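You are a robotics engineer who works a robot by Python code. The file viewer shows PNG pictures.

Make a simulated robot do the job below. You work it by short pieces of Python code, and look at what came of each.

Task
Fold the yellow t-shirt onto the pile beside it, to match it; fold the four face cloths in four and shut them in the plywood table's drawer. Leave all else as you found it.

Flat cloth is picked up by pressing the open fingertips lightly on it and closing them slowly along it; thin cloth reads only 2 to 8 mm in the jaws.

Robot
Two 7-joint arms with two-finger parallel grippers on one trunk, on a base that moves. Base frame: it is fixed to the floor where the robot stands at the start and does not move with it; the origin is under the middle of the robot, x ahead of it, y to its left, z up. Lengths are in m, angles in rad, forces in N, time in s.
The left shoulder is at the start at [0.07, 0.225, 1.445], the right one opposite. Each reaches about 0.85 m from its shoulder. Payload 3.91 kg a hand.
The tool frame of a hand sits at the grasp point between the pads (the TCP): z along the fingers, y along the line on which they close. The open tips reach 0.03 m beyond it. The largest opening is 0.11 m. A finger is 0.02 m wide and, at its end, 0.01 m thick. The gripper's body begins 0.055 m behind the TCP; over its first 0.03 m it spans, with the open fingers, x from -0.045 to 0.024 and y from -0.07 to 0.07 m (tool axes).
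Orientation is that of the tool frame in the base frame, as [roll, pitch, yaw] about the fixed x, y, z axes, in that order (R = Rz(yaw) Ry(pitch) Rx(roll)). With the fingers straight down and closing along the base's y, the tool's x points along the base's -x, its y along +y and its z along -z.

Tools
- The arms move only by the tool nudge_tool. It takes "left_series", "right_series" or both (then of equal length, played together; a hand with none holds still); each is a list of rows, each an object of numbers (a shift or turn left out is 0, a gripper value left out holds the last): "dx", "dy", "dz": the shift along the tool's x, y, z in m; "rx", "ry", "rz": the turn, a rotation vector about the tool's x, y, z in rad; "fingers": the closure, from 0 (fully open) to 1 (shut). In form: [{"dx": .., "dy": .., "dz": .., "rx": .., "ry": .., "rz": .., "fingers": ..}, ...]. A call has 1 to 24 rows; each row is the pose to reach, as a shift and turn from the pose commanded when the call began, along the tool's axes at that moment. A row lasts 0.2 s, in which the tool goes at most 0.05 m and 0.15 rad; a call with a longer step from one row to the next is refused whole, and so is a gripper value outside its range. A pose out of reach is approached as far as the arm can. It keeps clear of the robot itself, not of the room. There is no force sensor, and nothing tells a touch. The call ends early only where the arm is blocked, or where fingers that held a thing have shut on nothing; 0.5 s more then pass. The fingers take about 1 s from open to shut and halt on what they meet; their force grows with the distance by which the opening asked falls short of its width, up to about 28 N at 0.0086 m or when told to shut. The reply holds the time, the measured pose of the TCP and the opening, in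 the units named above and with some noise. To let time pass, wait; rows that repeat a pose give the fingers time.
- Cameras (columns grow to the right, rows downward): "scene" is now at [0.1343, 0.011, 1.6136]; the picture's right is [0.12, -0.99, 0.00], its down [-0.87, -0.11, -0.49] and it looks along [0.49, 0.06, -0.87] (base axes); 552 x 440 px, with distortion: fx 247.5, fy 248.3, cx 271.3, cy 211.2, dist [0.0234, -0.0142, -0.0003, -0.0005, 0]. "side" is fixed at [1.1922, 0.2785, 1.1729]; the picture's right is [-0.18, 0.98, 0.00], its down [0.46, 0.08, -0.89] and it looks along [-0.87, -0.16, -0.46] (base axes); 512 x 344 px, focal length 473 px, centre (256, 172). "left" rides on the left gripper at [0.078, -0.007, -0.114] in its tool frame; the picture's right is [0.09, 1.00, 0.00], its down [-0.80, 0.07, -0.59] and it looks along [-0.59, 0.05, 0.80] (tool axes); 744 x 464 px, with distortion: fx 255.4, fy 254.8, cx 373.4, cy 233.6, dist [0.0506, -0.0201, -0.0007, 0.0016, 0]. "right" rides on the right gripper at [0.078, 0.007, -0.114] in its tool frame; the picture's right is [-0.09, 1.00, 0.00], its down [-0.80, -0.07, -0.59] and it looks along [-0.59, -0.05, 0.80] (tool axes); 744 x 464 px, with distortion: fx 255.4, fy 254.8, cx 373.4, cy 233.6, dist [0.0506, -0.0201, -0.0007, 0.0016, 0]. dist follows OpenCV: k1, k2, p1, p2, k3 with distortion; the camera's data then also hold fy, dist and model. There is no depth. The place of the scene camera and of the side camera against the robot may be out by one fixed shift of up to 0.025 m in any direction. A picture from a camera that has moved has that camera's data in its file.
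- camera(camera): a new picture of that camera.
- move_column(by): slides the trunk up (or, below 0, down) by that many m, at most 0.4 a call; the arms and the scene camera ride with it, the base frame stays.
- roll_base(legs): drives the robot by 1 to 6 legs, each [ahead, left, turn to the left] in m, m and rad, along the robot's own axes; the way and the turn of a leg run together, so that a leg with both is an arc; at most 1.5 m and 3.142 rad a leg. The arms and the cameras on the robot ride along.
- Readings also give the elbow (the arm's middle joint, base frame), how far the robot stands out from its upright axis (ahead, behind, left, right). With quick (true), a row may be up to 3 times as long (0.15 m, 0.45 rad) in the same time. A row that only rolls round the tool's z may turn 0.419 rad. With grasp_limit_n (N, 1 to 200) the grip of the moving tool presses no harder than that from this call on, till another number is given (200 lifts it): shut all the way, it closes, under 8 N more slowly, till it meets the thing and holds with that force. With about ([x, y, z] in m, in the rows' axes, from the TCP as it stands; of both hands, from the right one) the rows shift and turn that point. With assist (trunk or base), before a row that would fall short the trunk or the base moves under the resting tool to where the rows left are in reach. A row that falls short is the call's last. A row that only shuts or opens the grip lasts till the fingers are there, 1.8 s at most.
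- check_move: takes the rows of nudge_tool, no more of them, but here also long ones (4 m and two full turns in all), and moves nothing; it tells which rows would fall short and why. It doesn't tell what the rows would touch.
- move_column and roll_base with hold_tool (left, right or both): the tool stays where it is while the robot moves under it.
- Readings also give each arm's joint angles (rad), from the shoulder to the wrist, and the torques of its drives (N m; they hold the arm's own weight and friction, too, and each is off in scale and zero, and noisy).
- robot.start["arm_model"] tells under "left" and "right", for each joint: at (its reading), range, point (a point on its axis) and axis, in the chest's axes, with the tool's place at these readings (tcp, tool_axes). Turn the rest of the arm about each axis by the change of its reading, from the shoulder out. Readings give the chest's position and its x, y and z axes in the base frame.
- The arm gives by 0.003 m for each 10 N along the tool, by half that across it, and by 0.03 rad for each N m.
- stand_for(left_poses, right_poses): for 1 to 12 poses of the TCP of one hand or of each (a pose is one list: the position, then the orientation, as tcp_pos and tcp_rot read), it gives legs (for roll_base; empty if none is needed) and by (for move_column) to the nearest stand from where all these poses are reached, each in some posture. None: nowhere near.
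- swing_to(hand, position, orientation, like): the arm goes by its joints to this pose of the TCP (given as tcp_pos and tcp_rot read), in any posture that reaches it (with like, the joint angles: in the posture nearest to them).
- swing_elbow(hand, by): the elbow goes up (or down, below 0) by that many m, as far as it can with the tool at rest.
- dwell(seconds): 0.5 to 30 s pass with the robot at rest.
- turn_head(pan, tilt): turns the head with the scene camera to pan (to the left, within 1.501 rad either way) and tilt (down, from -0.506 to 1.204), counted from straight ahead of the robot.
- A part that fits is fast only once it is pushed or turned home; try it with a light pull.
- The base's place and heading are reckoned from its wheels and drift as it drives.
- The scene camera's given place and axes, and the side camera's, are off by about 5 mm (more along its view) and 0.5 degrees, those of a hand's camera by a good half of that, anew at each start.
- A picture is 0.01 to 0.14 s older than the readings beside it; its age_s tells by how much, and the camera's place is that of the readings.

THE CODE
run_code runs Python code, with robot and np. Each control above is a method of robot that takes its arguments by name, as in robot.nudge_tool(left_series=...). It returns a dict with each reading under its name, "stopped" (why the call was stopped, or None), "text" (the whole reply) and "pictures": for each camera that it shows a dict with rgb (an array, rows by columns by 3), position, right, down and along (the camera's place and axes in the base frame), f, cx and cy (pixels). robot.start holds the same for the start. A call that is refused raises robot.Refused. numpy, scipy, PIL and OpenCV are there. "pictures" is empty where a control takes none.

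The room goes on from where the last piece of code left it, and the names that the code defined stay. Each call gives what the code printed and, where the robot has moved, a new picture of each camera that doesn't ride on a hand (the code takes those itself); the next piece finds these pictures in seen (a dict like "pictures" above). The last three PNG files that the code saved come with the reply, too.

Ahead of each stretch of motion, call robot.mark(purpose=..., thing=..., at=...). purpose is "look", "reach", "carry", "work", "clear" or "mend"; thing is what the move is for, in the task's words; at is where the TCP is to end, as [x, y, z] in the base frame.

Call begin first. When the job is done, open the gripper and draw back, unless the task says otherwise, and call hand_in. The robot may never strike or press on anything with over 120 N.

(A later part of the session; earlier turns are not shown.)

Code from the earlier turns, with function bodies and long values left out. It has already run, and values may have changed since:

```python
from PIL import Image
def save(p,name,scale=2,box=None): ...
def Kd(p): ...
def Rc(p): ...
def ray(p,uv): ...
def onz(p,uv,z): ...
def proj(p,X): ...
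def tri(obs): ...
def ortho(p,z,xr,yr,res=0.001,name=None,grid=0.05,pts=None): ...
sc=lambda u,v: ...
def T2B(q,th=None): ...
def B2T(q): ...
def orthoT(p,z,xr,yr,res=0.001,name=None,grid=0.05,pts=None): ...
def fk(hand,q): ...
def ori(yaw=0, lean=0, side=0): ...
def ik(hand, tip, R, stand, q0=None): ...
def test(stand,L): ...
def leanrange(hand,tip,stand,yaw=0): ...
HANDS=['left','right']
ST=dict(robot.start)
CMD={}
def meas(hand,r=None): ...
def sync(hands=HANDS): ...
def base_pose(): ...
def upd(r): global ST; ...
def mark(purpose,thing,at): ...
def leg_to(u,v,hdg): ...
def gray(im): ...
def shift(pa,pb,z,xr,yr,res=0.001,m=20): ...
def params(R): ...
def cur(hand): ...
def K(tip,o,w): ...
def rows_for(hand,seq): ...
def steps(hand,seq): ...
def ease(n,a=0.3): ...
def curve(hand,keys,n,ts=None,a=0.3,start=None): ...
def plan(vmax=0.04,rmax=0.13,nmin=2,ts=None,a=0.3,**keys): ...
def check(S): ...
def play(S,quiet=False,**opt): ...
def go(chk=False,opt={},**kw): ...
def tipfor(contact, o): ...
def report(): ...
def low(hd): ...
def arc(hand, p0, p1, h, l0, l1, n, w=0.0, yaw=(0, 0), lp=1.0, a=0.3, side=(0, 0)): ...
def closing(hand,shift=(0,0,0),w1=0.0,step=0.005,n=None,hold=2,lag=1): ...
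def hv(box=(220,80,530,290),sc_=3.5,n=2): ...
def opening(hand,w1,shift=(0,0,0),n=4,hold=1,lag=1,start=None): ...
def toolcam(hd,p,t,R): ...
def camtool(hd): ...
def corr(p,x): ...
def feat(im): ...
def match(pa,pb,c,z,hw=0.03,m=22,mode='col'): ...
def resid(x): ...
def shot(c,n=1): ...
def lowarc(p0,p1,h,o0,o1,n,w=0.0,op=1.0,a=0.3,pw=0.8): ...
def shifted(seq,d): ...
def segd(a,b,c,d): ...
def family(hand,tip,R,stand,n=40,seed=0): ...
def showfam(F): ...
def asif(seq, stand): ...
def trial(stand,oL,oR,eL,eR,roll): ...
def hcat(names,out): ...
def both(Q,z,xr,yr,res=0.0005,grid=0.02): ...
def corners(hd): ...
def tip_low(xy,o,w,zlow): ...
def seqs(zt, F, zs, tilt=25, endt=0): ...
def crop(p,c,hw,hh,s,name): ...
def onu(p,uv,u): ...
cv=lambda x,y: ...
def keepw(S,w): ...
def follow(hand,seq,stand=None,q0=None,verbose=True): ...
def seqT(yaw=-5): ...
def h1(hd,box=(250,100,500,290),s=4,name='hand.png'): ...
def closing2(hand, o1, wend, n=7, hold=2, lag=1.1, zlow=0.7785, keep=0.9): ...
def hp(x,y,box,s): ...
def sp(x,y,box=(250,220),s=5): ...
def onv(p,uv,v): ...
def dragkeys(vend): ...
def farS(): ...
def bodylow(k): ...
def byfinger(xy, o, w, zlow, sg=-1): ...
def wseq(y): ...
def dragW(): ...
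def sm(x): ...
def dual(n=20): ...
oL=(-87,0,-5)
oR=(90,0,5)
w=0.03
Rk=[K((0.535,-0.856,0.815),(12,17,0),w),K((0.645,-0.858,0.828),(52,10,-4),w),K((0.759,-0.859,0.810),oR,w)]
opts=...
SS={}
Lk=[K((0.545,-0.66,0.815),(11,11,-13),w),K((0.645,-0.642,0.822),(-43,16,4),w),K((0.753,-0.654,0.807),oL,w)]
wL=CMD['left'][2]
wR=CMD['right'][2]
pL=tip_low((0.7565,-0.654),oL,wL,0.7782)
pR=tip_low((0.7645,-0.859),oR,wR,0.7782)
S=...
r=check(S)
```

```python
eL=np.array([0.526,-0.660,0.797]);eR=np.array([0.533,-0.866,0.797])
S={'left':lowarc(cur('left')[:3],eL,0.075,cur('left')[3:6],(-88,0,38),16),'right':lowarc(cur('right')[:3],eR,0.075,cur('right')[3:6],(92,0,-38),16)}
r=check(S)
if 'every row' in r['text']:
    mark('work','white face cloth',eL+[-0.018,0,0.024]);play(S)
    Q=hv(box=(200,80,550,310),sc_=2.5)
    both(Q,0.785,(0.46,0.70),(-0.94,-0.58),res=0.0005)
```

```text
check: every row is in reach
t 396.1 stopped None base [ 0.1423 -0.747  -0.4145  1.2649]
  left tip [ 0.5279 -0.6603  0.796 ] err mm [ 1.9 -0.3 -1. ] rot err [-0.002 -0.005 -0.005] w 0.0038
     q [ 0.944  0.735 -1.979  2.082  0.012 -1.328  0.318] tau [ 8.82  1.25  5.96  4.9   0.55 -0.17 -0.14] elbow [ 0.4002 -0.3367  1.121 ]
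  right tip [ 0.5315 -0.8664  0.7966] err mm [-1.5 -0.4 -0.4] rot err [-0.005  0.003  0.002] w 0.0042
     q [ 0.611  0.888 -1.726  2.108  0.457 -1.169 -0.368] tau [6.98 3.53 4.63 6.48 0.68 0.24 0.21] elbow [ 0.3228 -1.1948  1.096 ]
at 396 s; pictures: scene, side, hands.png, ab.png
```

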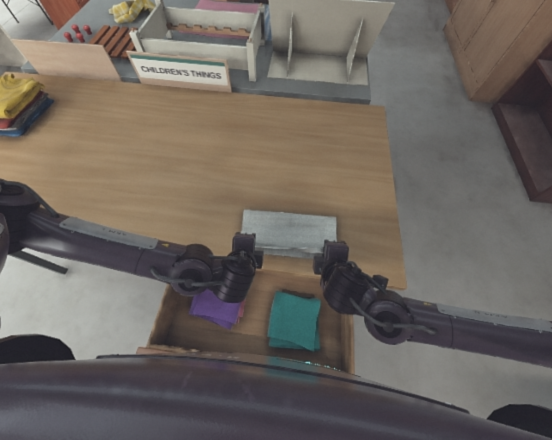

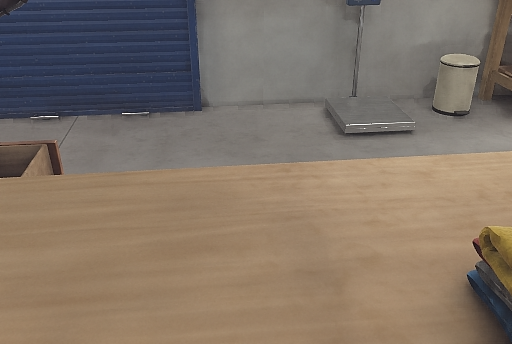

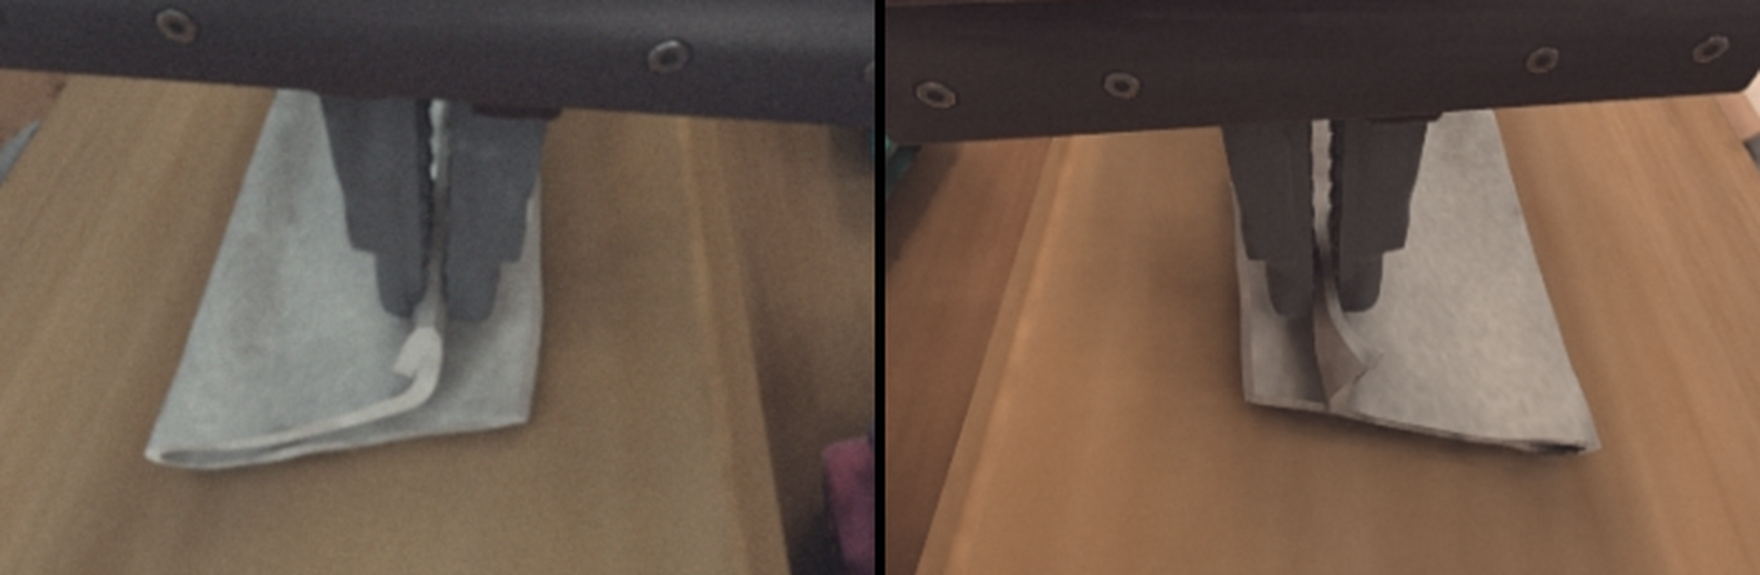

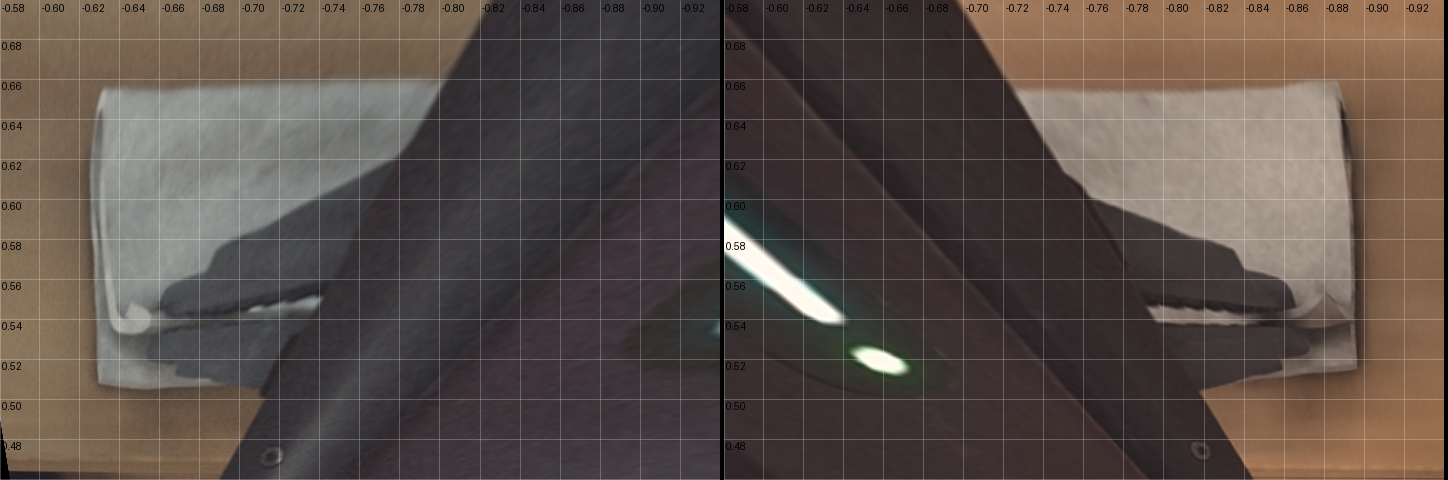

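```python
mark('clear','white face cloth',eL+[-0.05,0,0.042])
S={}
for hd in HANDS:
    a=opening(hd,0.02,shift=(0.002,0,0.004),n=3,hold=1,lag=0.5)
    for k in a: k[6]=max(k[6],0.013)
    c=a[-1]
    S[hd]=a+curve(hd,[K(c[:3]+[-0.021,0,0.005],c[3:6],0.02),K(c[:3]+[-0.034,0,0.015],c[3:6],0.02)],4,start=c)
r=check(S)
if 'every row' in r['text']:
    play(S)
    Q=hv(box=(200,80,550,310),sc_=2.5)
    both(Q,0.787,(0.46,0.70),(-0.94,-0.58),res=0.0005)
```

```text
check: every row is in reach
t 402.9 stopped None base [ 0.1424 -0.747  -0.4145  1.2649]
  left tip [ 0.4955 -0.6594  0.815 ] err mm [ 1.5  0.6 -1. ] rot err [ 0.    -0.001 -0.005] w 0.0198
     q [ 1.021  0.73  -2.098  2.192  0.051 -1.415  0.365] tau [ 8.05 -0.11  5.7   5.01  0.47 -0.22 -0.14] elbow [ 0.4094 -0.3373  1.134 ]
  right tip [ 0.5    -0.8668  0.8157] err mm [-1.  -0.8 -0.3] rot err [-0.004  0.004  0.002] w 0.0203
     q [ 0.763  0.874 -2.     2.204  0.77  -1.234 -0.504] tau [7.65 2.19 4.4  6.27 0.62 0.13 0.15] elbow [ 0.3455 -1.192   1.11  ]
at 403 s; pictures: scene, side, hands.png, ab.png
```

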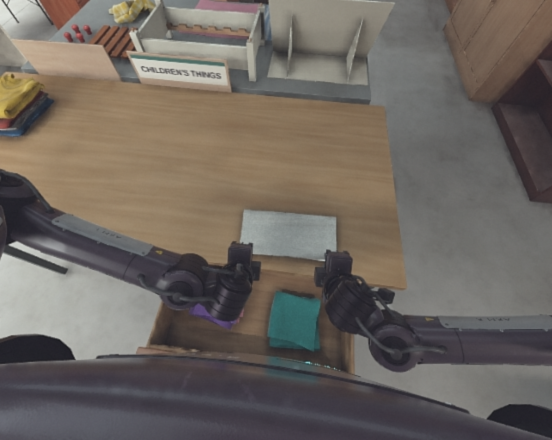

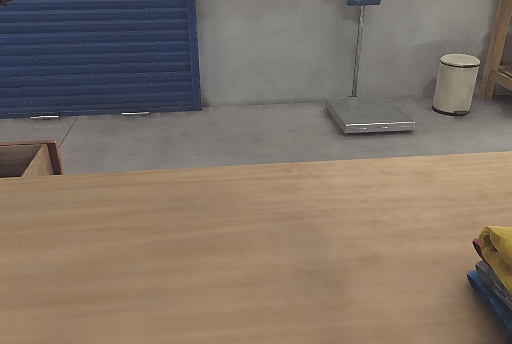

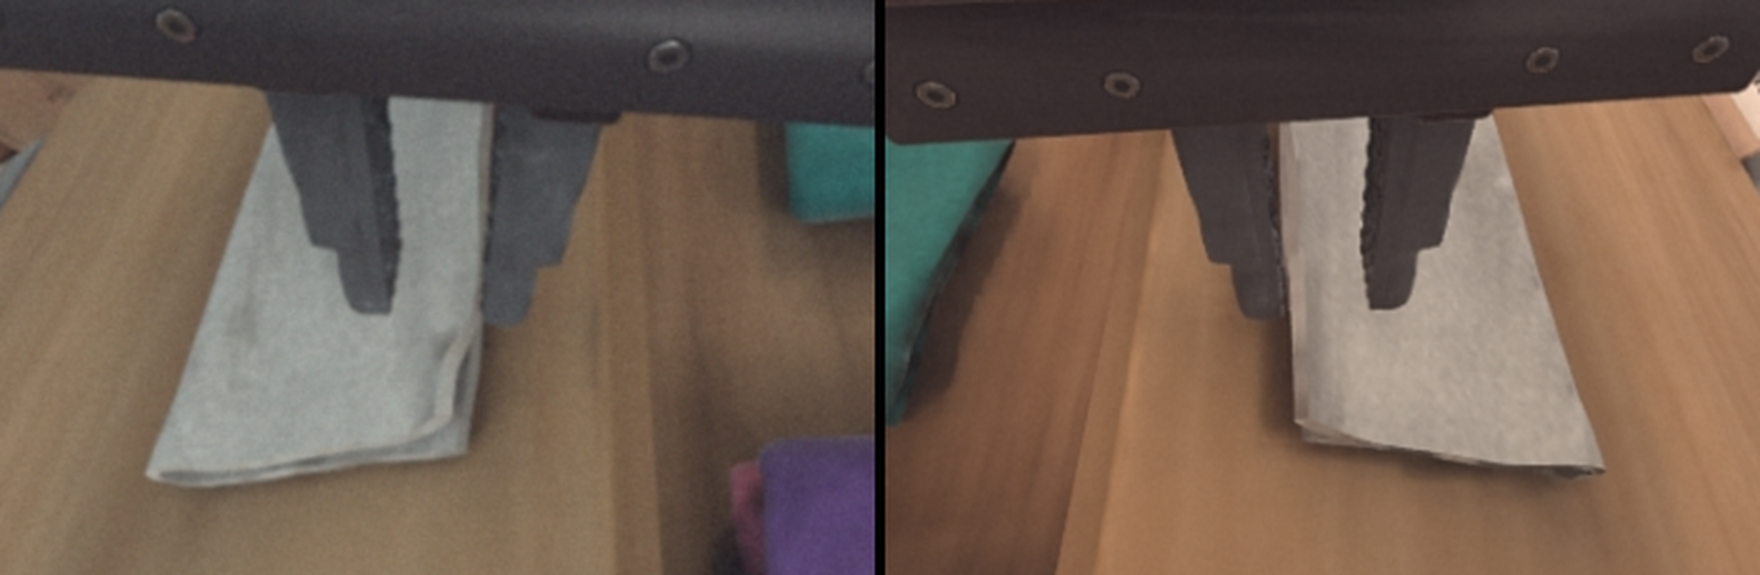

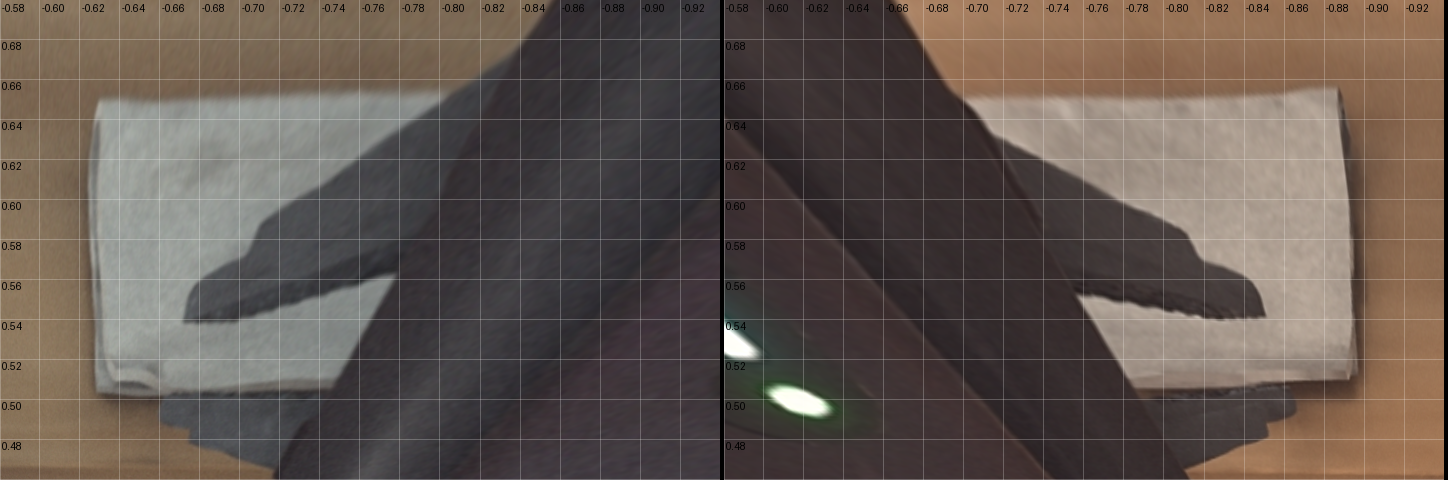

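```python
mark('reach','white face cloth',(0.574,-0.638,0.812))
r=robot.move_column(by=0.16);upd(r);sync()
r=robot.roll_base(legs=[leg_to(0.143,-0.625,0)]);upd(r);sync();report()
p=shot('scene',3);orthoT(p,0.787,(0.40,0.80),(-1.0,-0.4),0.0006,'o_scene.png',0.02)
oP=(0,0,-8);w=0.036
S=plan(right=[K((0.535,-0.71,0.91),(50,0,-22),0.028),K((0.574,-0.643,0.812),oP,w)],left=[K((0.51,-0.42,0.97),(-75,5,28),0.03),K((0.50,-0.33,0.96),(-60,10,15),0.05)],ts=[0,0.48,1],rmax=0.14)
print(len(S['left']));r=check(S)
```

```text
t 407.3 stopped None base [ 0.1425 -0.6253  0.0439  1.4254]
  left tip [ 0.4959 -0.5365  0.9742] err mm [0. 0. 0.] rot err [0. 0. 0.] w 0.0198
     q [ 1.021  0.724 -2.122  2.187  0.143 -1.415  0.293] tau [ 8.32 -0.1   5.53  5.46  0.57 -0.07 -0.11] elbow [ 0.4093 -0.2174  1.293 ]
  right tip [ 0.5013 -0.7433  0.9758] err mm [0. 0. 0.] rot err [0. 0. 0.] w 0.0203
     q [ 0.764  0.871 -2.005  2.203  0.777 -1.234 -0.508] tau [7.57 3.52 3.89 6.18 0.77 0.2  0.1 ] elbow [ 0.3491 -1.0701  1.27  ]
16
check: every row is in reach
at 407 s; pictures: scene, side, o_scene.png
```

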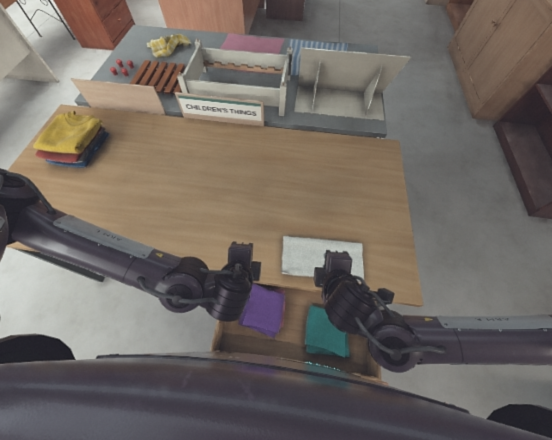

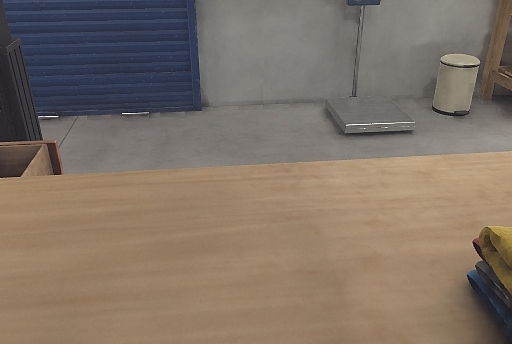

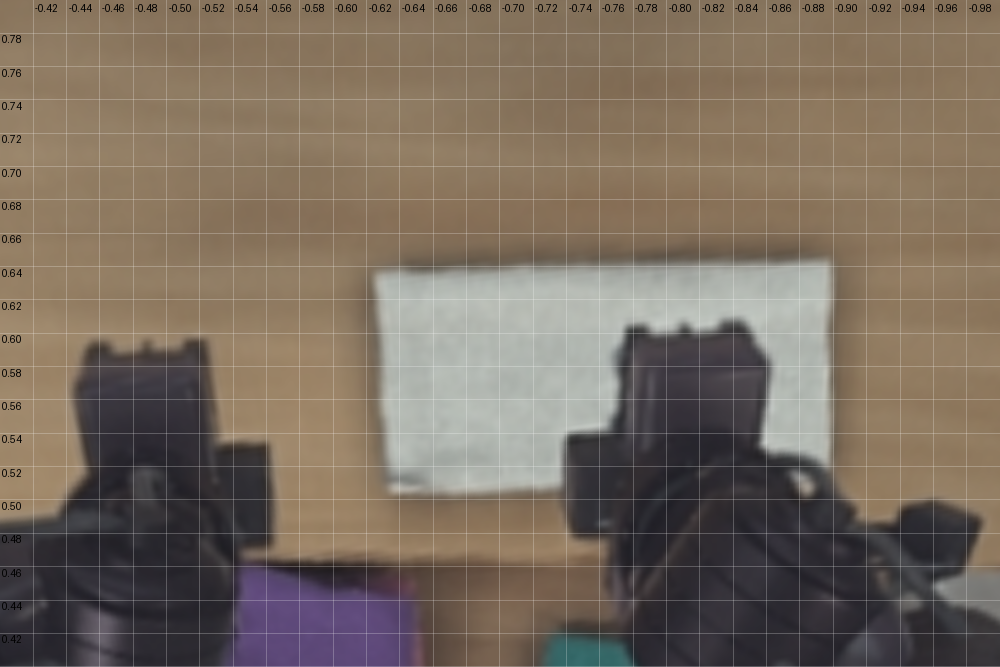

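```python
oP=(2,0,-8)
S=plan(right=[K((0.535,-0.71,0.91),(50,0,-22),0.028),K((0.570,-0.643,0.812),oP,w)],left=[K((0.51,-0.42,0.97),(-75,5,28),0.03),K((0.50,-0.33,0.96),(-60,10,15),0.05)],ts=[0,0.48,1],rmax=0.14)
r=check(S)
if 'every row' in r['text']:
    play(S)
    q=h1('right',box=(200,80,550,330),s=3)
    orthoT(q,0.785,(0.46,0.68),(-0.94,-0.56),0.0004,'o_right.png',0.02)
```

```text
check: every row is in reach
t 411.4 stopped None base [ 0.1424 -0.6255  0.0439  1.4253]
  left tip [ 0.4995 -0.3297  0.96  ] err mm [-0.5  0.3  0. ] rot err [-0.001  0.002 -0.   ] w 0.049
     q [ 0.38   1.407 -1.077  2.164 -0.71  -0.634  0.939] tau [ 6.51  7.86  6.54  3.52  0.29 -0.09 -0.04] elbow [ 0.2472 -0.1092  1.367 ]
  right tip [ 0.5689 -0.6431  0.8116] err mm [-1.1 -0.1 -0.4] rot err [ 0.     0.    -0.004] w 0.0354
     q [ 0.194 -0.126 -0.688  1.087  0.452 -1.379  0.22 ] tau [10.56 -5.89 -0.31  7.78  0.14 -0.04  0.06] elbow [ 0.2839 -0.8028  1.138 ]
at 411 s; pictures: scene, side, hand.png, o_right.png
```

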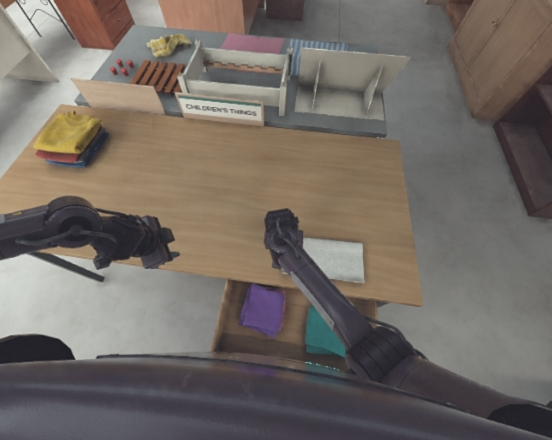

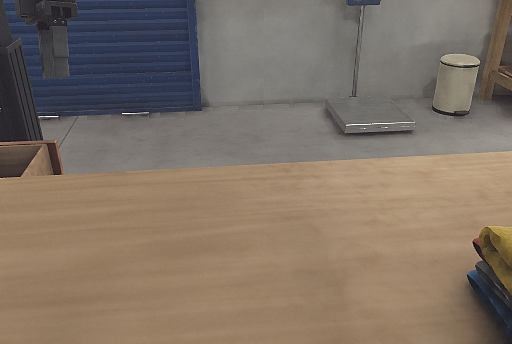

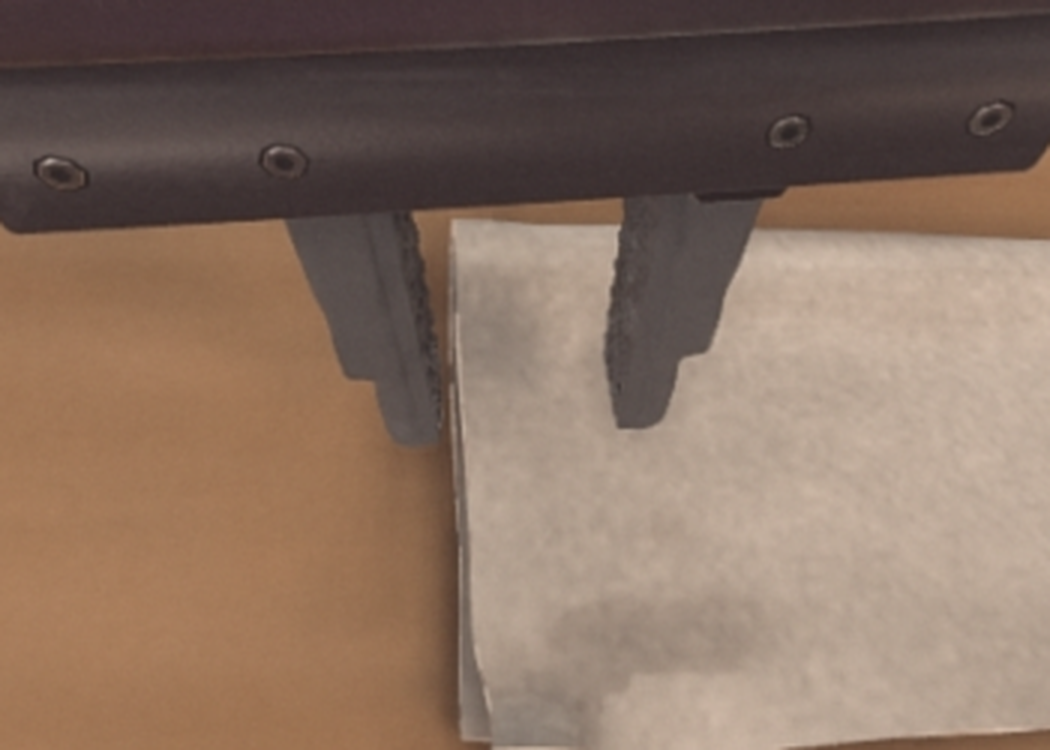

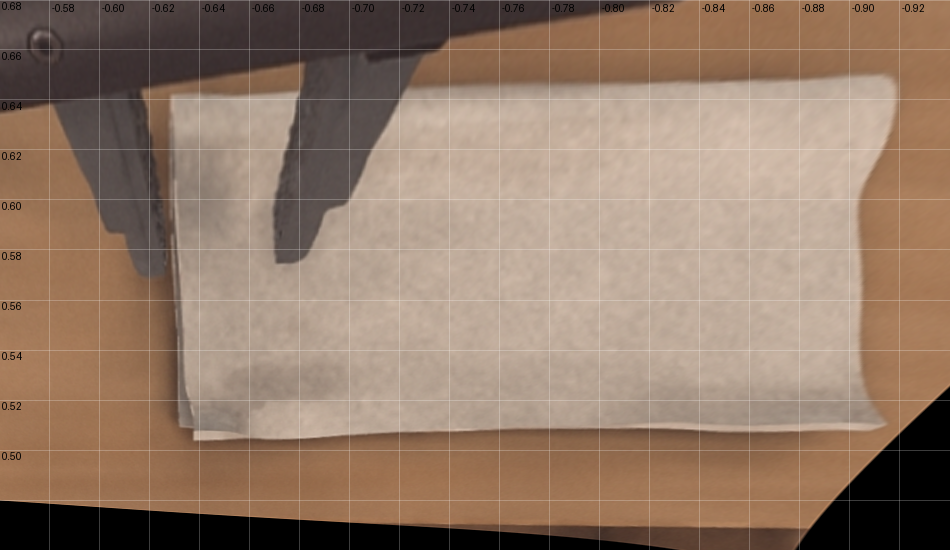

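```python
pR=tip_low((0.573,-0.6415),oP,w,0.7782)
S=plan(right=[K(pR+[0,0,0.012],oP,w),K(pR,oP,w)],ts=[0,0.55,1],nmin=4,a=0.4)
mark('reach','white face cloth',pR+[0,0,0.03]);play(S,quiet=True);print(corners('right'),meas('right')[0])
q=h1('right',name='a.png')
if min(corners('right'))<0.7812:
    mark('work','white face cloth',pR+[0,-0.012,0.03])
    play({'right':closing('right',shift=(0.0004,-0.013,-0.0005),n=6,lag=1.1)})
    q=h1('right',box=(200,60,550,310),s=3)
    orthoT(q,0.785,(0.46,0.68),(-0.94,-0.56),0.0004,'o_right.png',0.02)
```

```text
[np.float64(0.7805), np.float64(0.7866)] [ 0.5718 -0.6412  0.7841]
t 415.2 stopped None base [ 0.1424 -0.6254  0.0439  1.4255]
  left tip [ 0.4996 -0.3298  0.9602] err mm [-0.4  0.2  0.2] rot err [-0.002  0.001 -0.   ] w 0.049
     q [ 0.38   1.405 -1.077  2.162 -0.712 -0.634  0.939] tau [ 6.22  8.02  6.49  3.29  0.34 -0.04 -0.09] elbow [ 0.2472 -0.1092  1.367 ]
  right tip [ 0.5741 -0.6516  0.7846] err mm [0.7 2.9 3.3] rot err [ 0.002 -0.005  0.   ] w 0.0072
     q [ 0.234 -0.089 -0.672  0.997  0.141 -1.307  0.497] tau [ 7.54 -2.27  0.89  4.61  0.21 -0.16  0.1 ] elbow [ 0.2963 -0.8138  1.14  ]
at 415 s; pictures: scene, side, a.png, hand.png, o_right.png
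```

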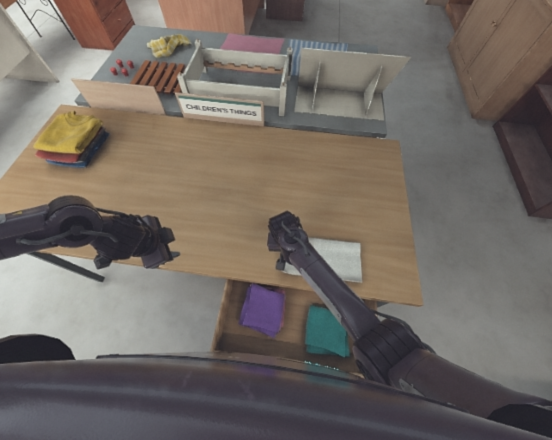

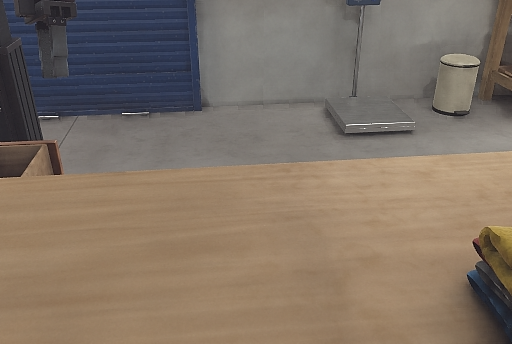

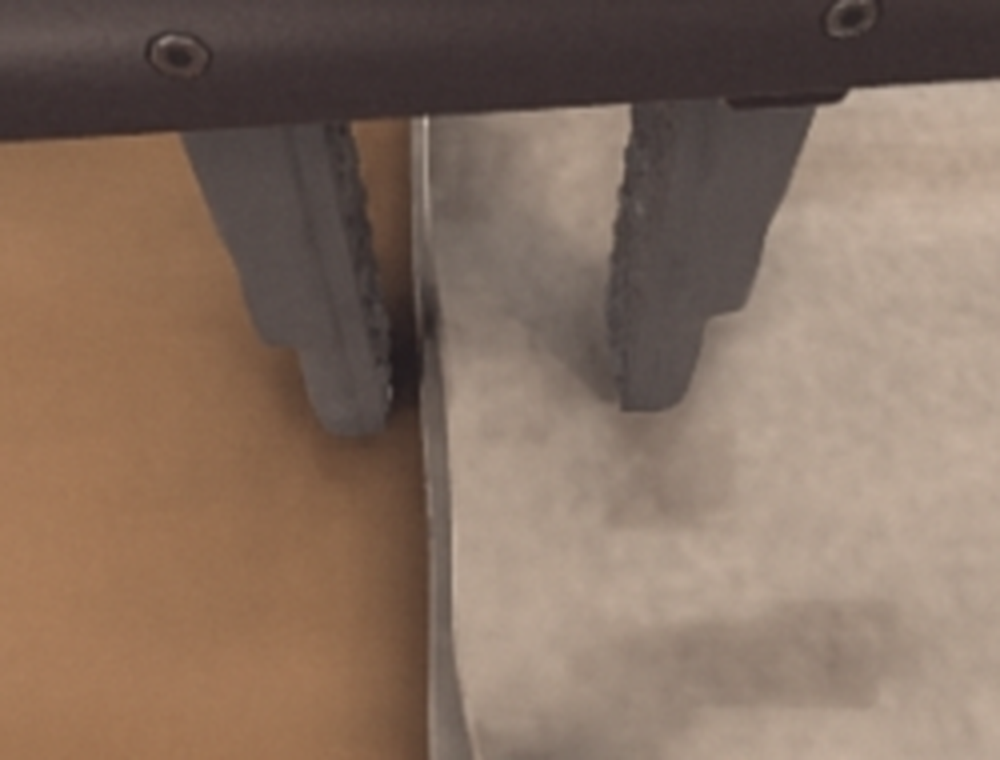

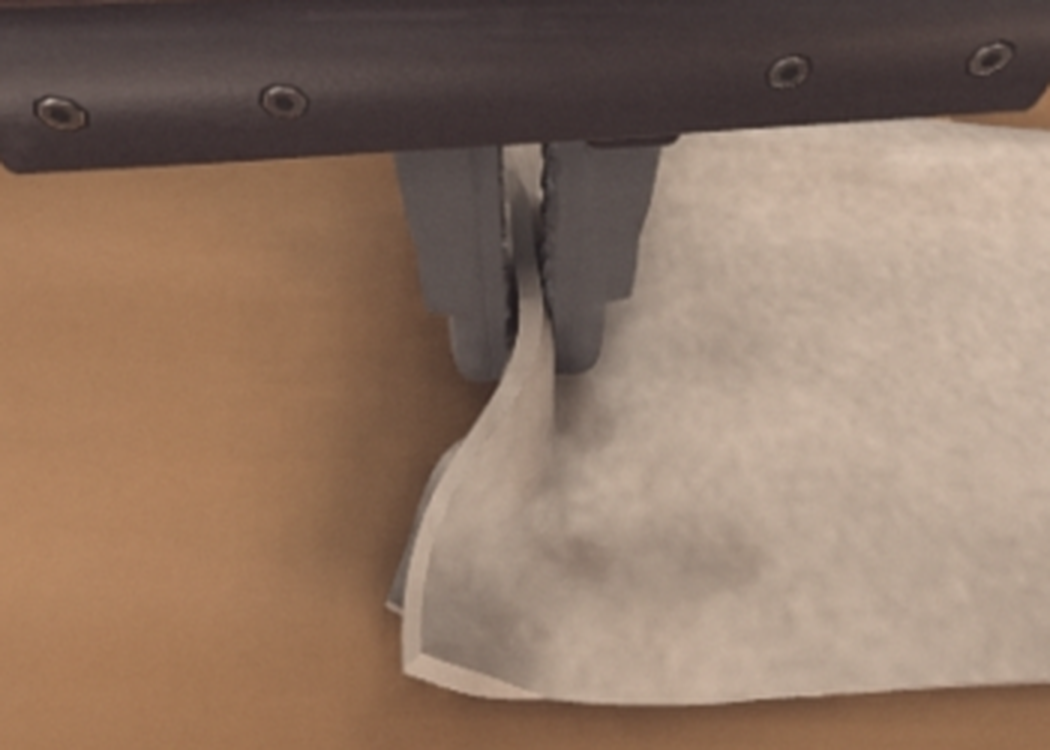

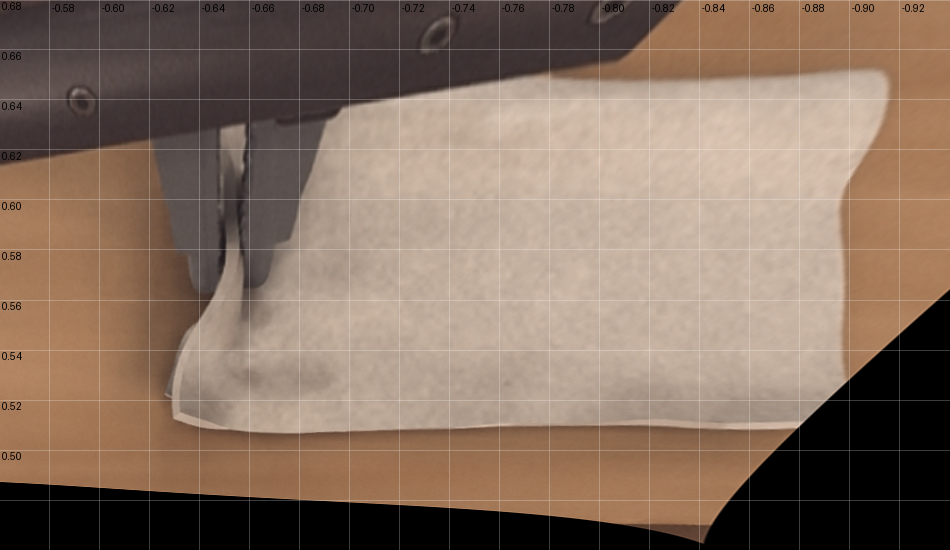

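```python
eR=np.array([0.579,-0.870,0.806])
S={'right':lowarc(cur('right')[:3],eR,0.08,oP,(1,0,33),15)}
r=check(S)
if 'every row' in r['text']:
    mark('work','white face cloth',eR+[0,-0.016,0.025]);play(S)
    q=h1('right',box=(200,60,550,330),s=3)
    orthoT(q,0.787,(0.46,0.68),(-0.96,-0.68),0.0004,'o_right.png',0.02)
    p=shot('scene',3);save(p,'scene.png',6,(270,200,420,310))
```

```text
check: every row is in reach
t 420.1 stopped None base [ 0.1424 -0.6255  0.0439  1.4257]
  left tip [ 0.5    -0.3304  0.9602] err mm [ 0.  -0.4  0.2] rot err [-0.001  0.002 -0.   ] w 0.049
     q [ 0.379  1.408 -1.077  2.162 -0.705 -0.63   0.935] tau [ 6.33  7.97  6.12  3.13  0.39  0.02 -0.06] elbow [ 0.2472 -0.1092  1.368 ]
  right tip [ 0.5789 -0.8698  0.8053] err mm [-0.1  0.2 -0.7] rot err [-0.001  0.002  0.004] w 0.0068
     q [ 0.312  0.024  0.796  0.826 -1.126 -1.346  0.319] tau [11.31  3.96 -1.3   5.89 -0.73  0.16  0.1 ] elbow [ 0.3171 -0.8741  1.145 ]
at 420 s; pictures: scene, side, hand.png, o_right.png, scene.png
```

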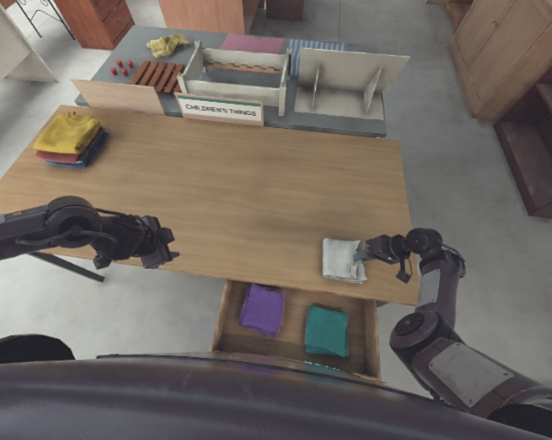

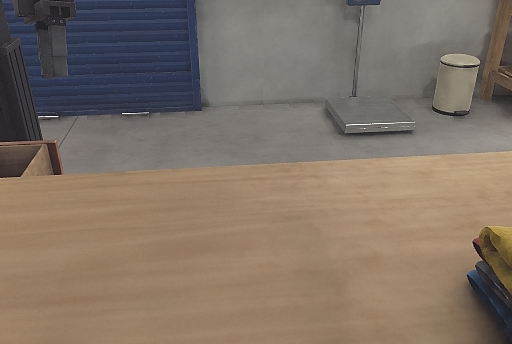

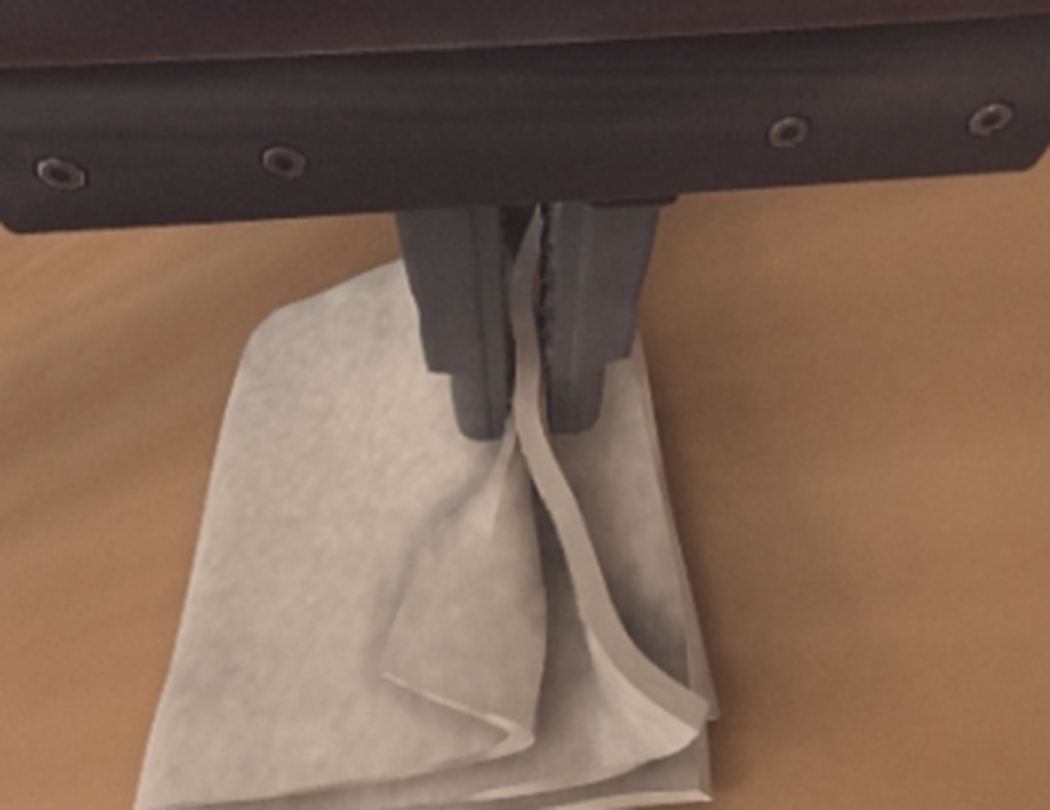

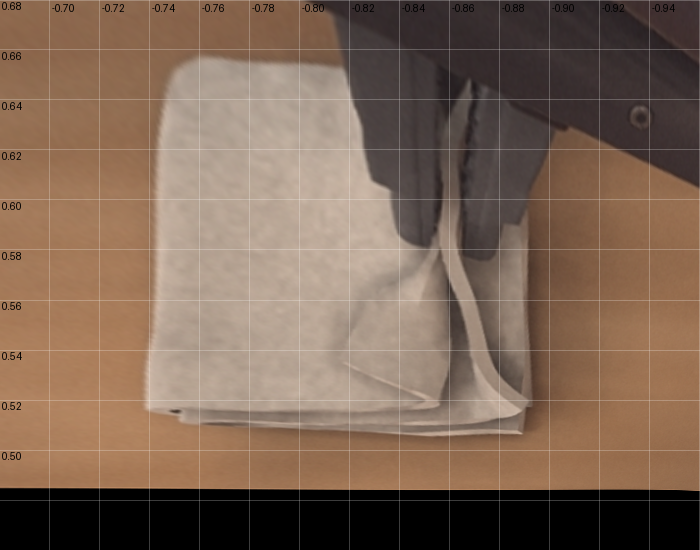

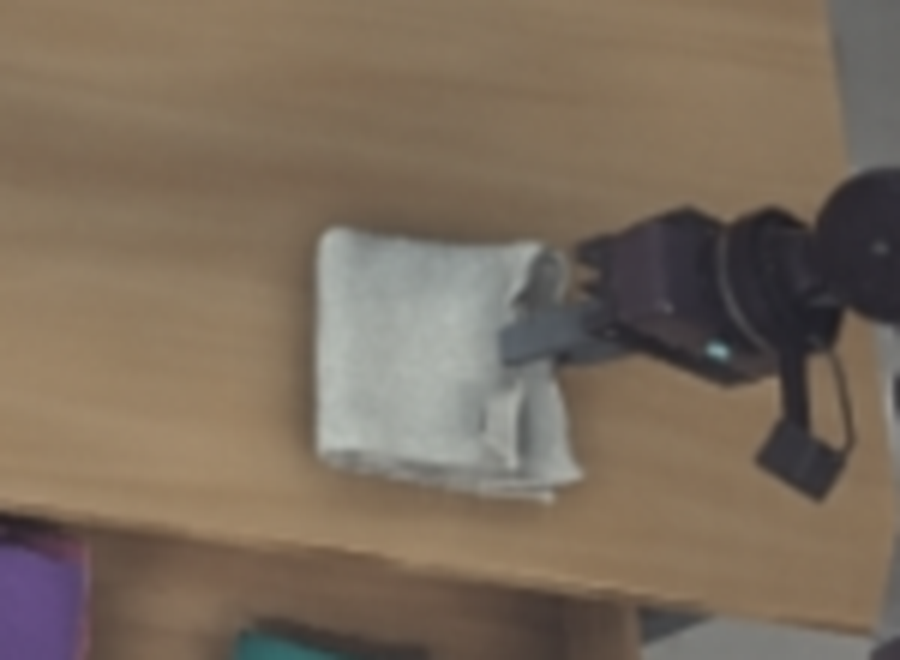

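```python
oC=(1,0,11.5);w=0.05
a=opening('right',0.028,shift=(0,-0.003,0.005),n=3,hold=0,lag=1)
for k in a: k[6]=max(k[6],0.014)
b_=curve('right',[K((0.579,-0.886,0.811),(1,0,24),0.04),K((0.579,-0.891,0.807),oC,w)],6,start=a[-1])
S={'right':a+b_};r=check(S)
if 'every row' in r['text']:
    mark('reach','white face cloth',(0.579,-0.882,0.816));play(S);print(corners('right'))
    q=h1('right',box=(200,60,550,330),s=3)
    orthoT(q,0.787,(0.46,0.68),(-0.95,-0.71),0.0003,'o_right.png',0.02)
```

```text
check: every row is in reach
t 423.0 stopped None base [ 0.1424 -0.6255  0.0439  1.4257]
  left tip [ 0.5001 -0.3303  0.9602] err mm [ 0.1 -0.3  0.2] rot err [-0.001  0.002 -0.   ] w 0.049
     q [ 0.379  1.407 -1.077  2.161 -0.707 -0.63   0.935] tau [ 6.2   8.14  6.21  3.35  0.45 -0.02 -0.07] elbow [ 0.2472 -0.1092  1.368 ]
  right tip [ 0.5786 -0.8912  0.8062] err mm [-0.4 -0.2 -0.8] rot err [-0.002  0.002  0.002] w 0.0478
     q [ 0.096  0.054  0.346  1.201 -0.834 -1.293  0.436] tau [10.04  2.59  0.36  7.51 -0.44 -0.06  0.08] elbow [ 0.2593 -0.8758  1.13  ]
[np.float64(0.8109), np.float64(0.7999)]
at 423 s; pictures: scene, side, hand.png, o_right.png
```

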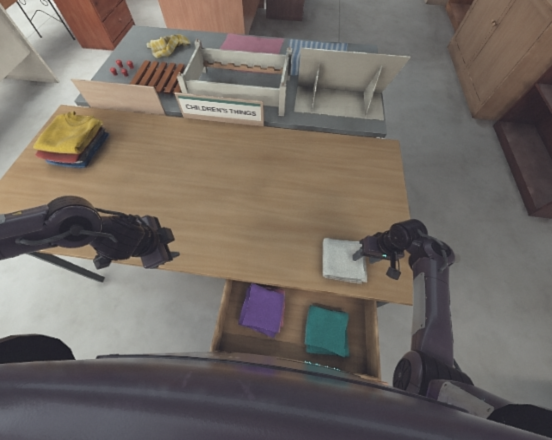

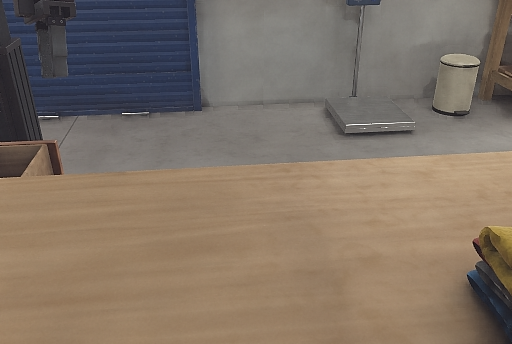

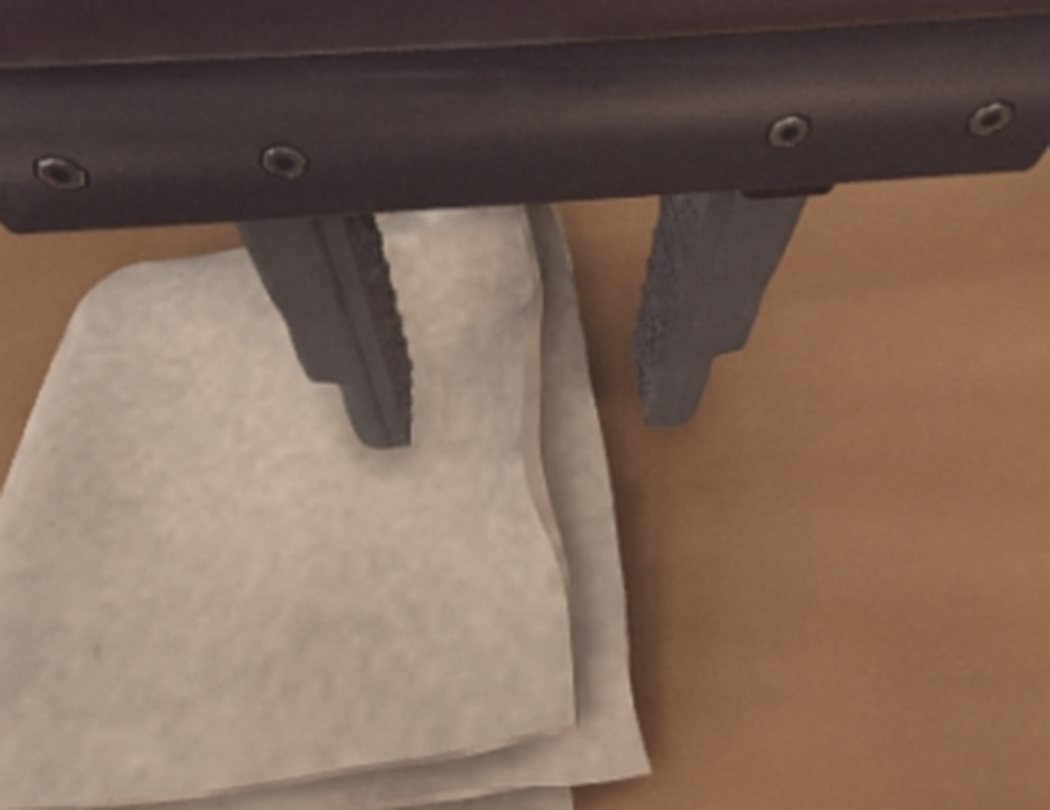

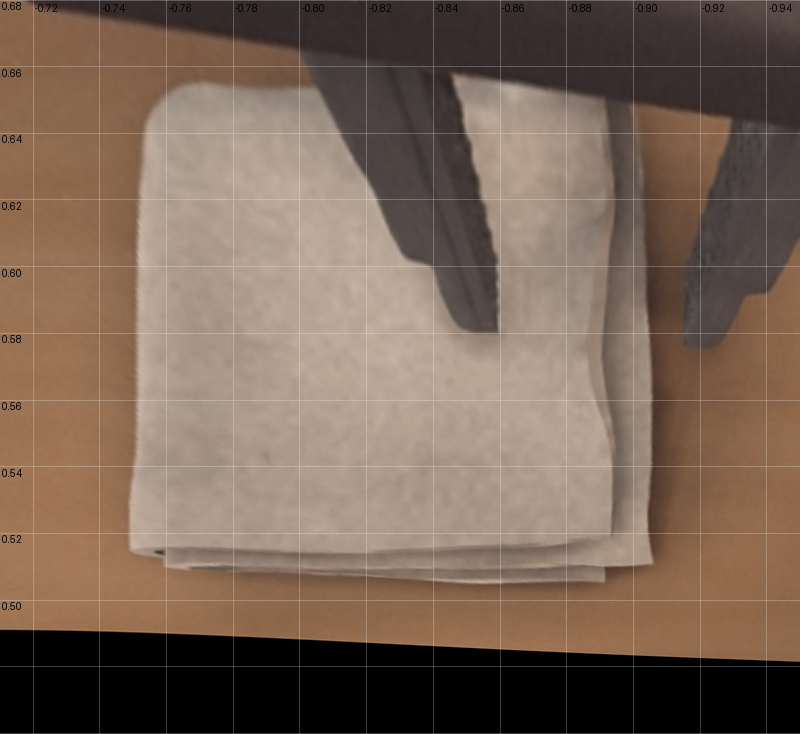

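```python
w=0.056;oC=(0,0,10.5)
pR=tip_low((0.578,-0.8815),oC,w,0.7785)
S=plan(right=[K(pR+[0,-0.003,0.010],oC,w),K(pR,oC,w)],ts=[0,0.6,1],nmin=5,a=0.4);keepw(S,w)
mark('reach','white face cloth',pR+[0,-0.006,0.03]);play(S,quiet=True);print(corners('right'),meas('right')[0],ST['right_gripper_width'])
q=h1('right',box=(200,60,550,330),s=3,name='a.png')
if min(corners('right'))<0.7815:
    S={'right':closing2('right',(0,0,20),0.015,n=8)}
    mark('work','white face cloth',S['right'][-1][:3]+[0,-0.01,0.028]);play(S);print(corners('right'))
    q=h1('right',box=(200,60,550,330),s=3)
    p=shot('scene',4);orthoT(p,0.68,(0.24,0.52),(-0.98,-0.42),0.0006,'o_scene.png',0.02)
```

```text
[np.float64(0.7924), np.float64(0.7806)] [ 0.578  -0.8826  0.7872] 0.0556
t 427.2 stopped None base [ 0.1424 -0.6255 -0.0134  1.4258]
  left tip [ 0.4994 -0.3302  0.9603] err mm [-0.6 -0.2  0.3] rot err [-0.002  0.001 -0.   ] w 0.049
     q [ 0.38   1.405 -1.077  2.157 -0.709 -0.628  0.935] tau [ 6.63  8.01  6.47  3.4   0.33  0.02 -0.08] elbow [ 0.2472 -0.1092  1.367 ]
  right tip [ 0.5793 -0.8661  0.7888] err mm [ 1.3 -3.1  5. ] rot err [-0.    -0.005  0.001] w 0.0101
     q [ 0.161  0.028  0.447  1.038 -0.899 -1.22   0.398] tau [ 6.06  0.31 -1.47  2.7  -0.23  0.36  0.2 ] elbow [ 0.2777 -0.8698  1.133 ]
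[np.float64(0.7905), np.float64(0.7843)]
at 427 s; pictures: scene, side, a.png, hand.png, o_scene.png
```

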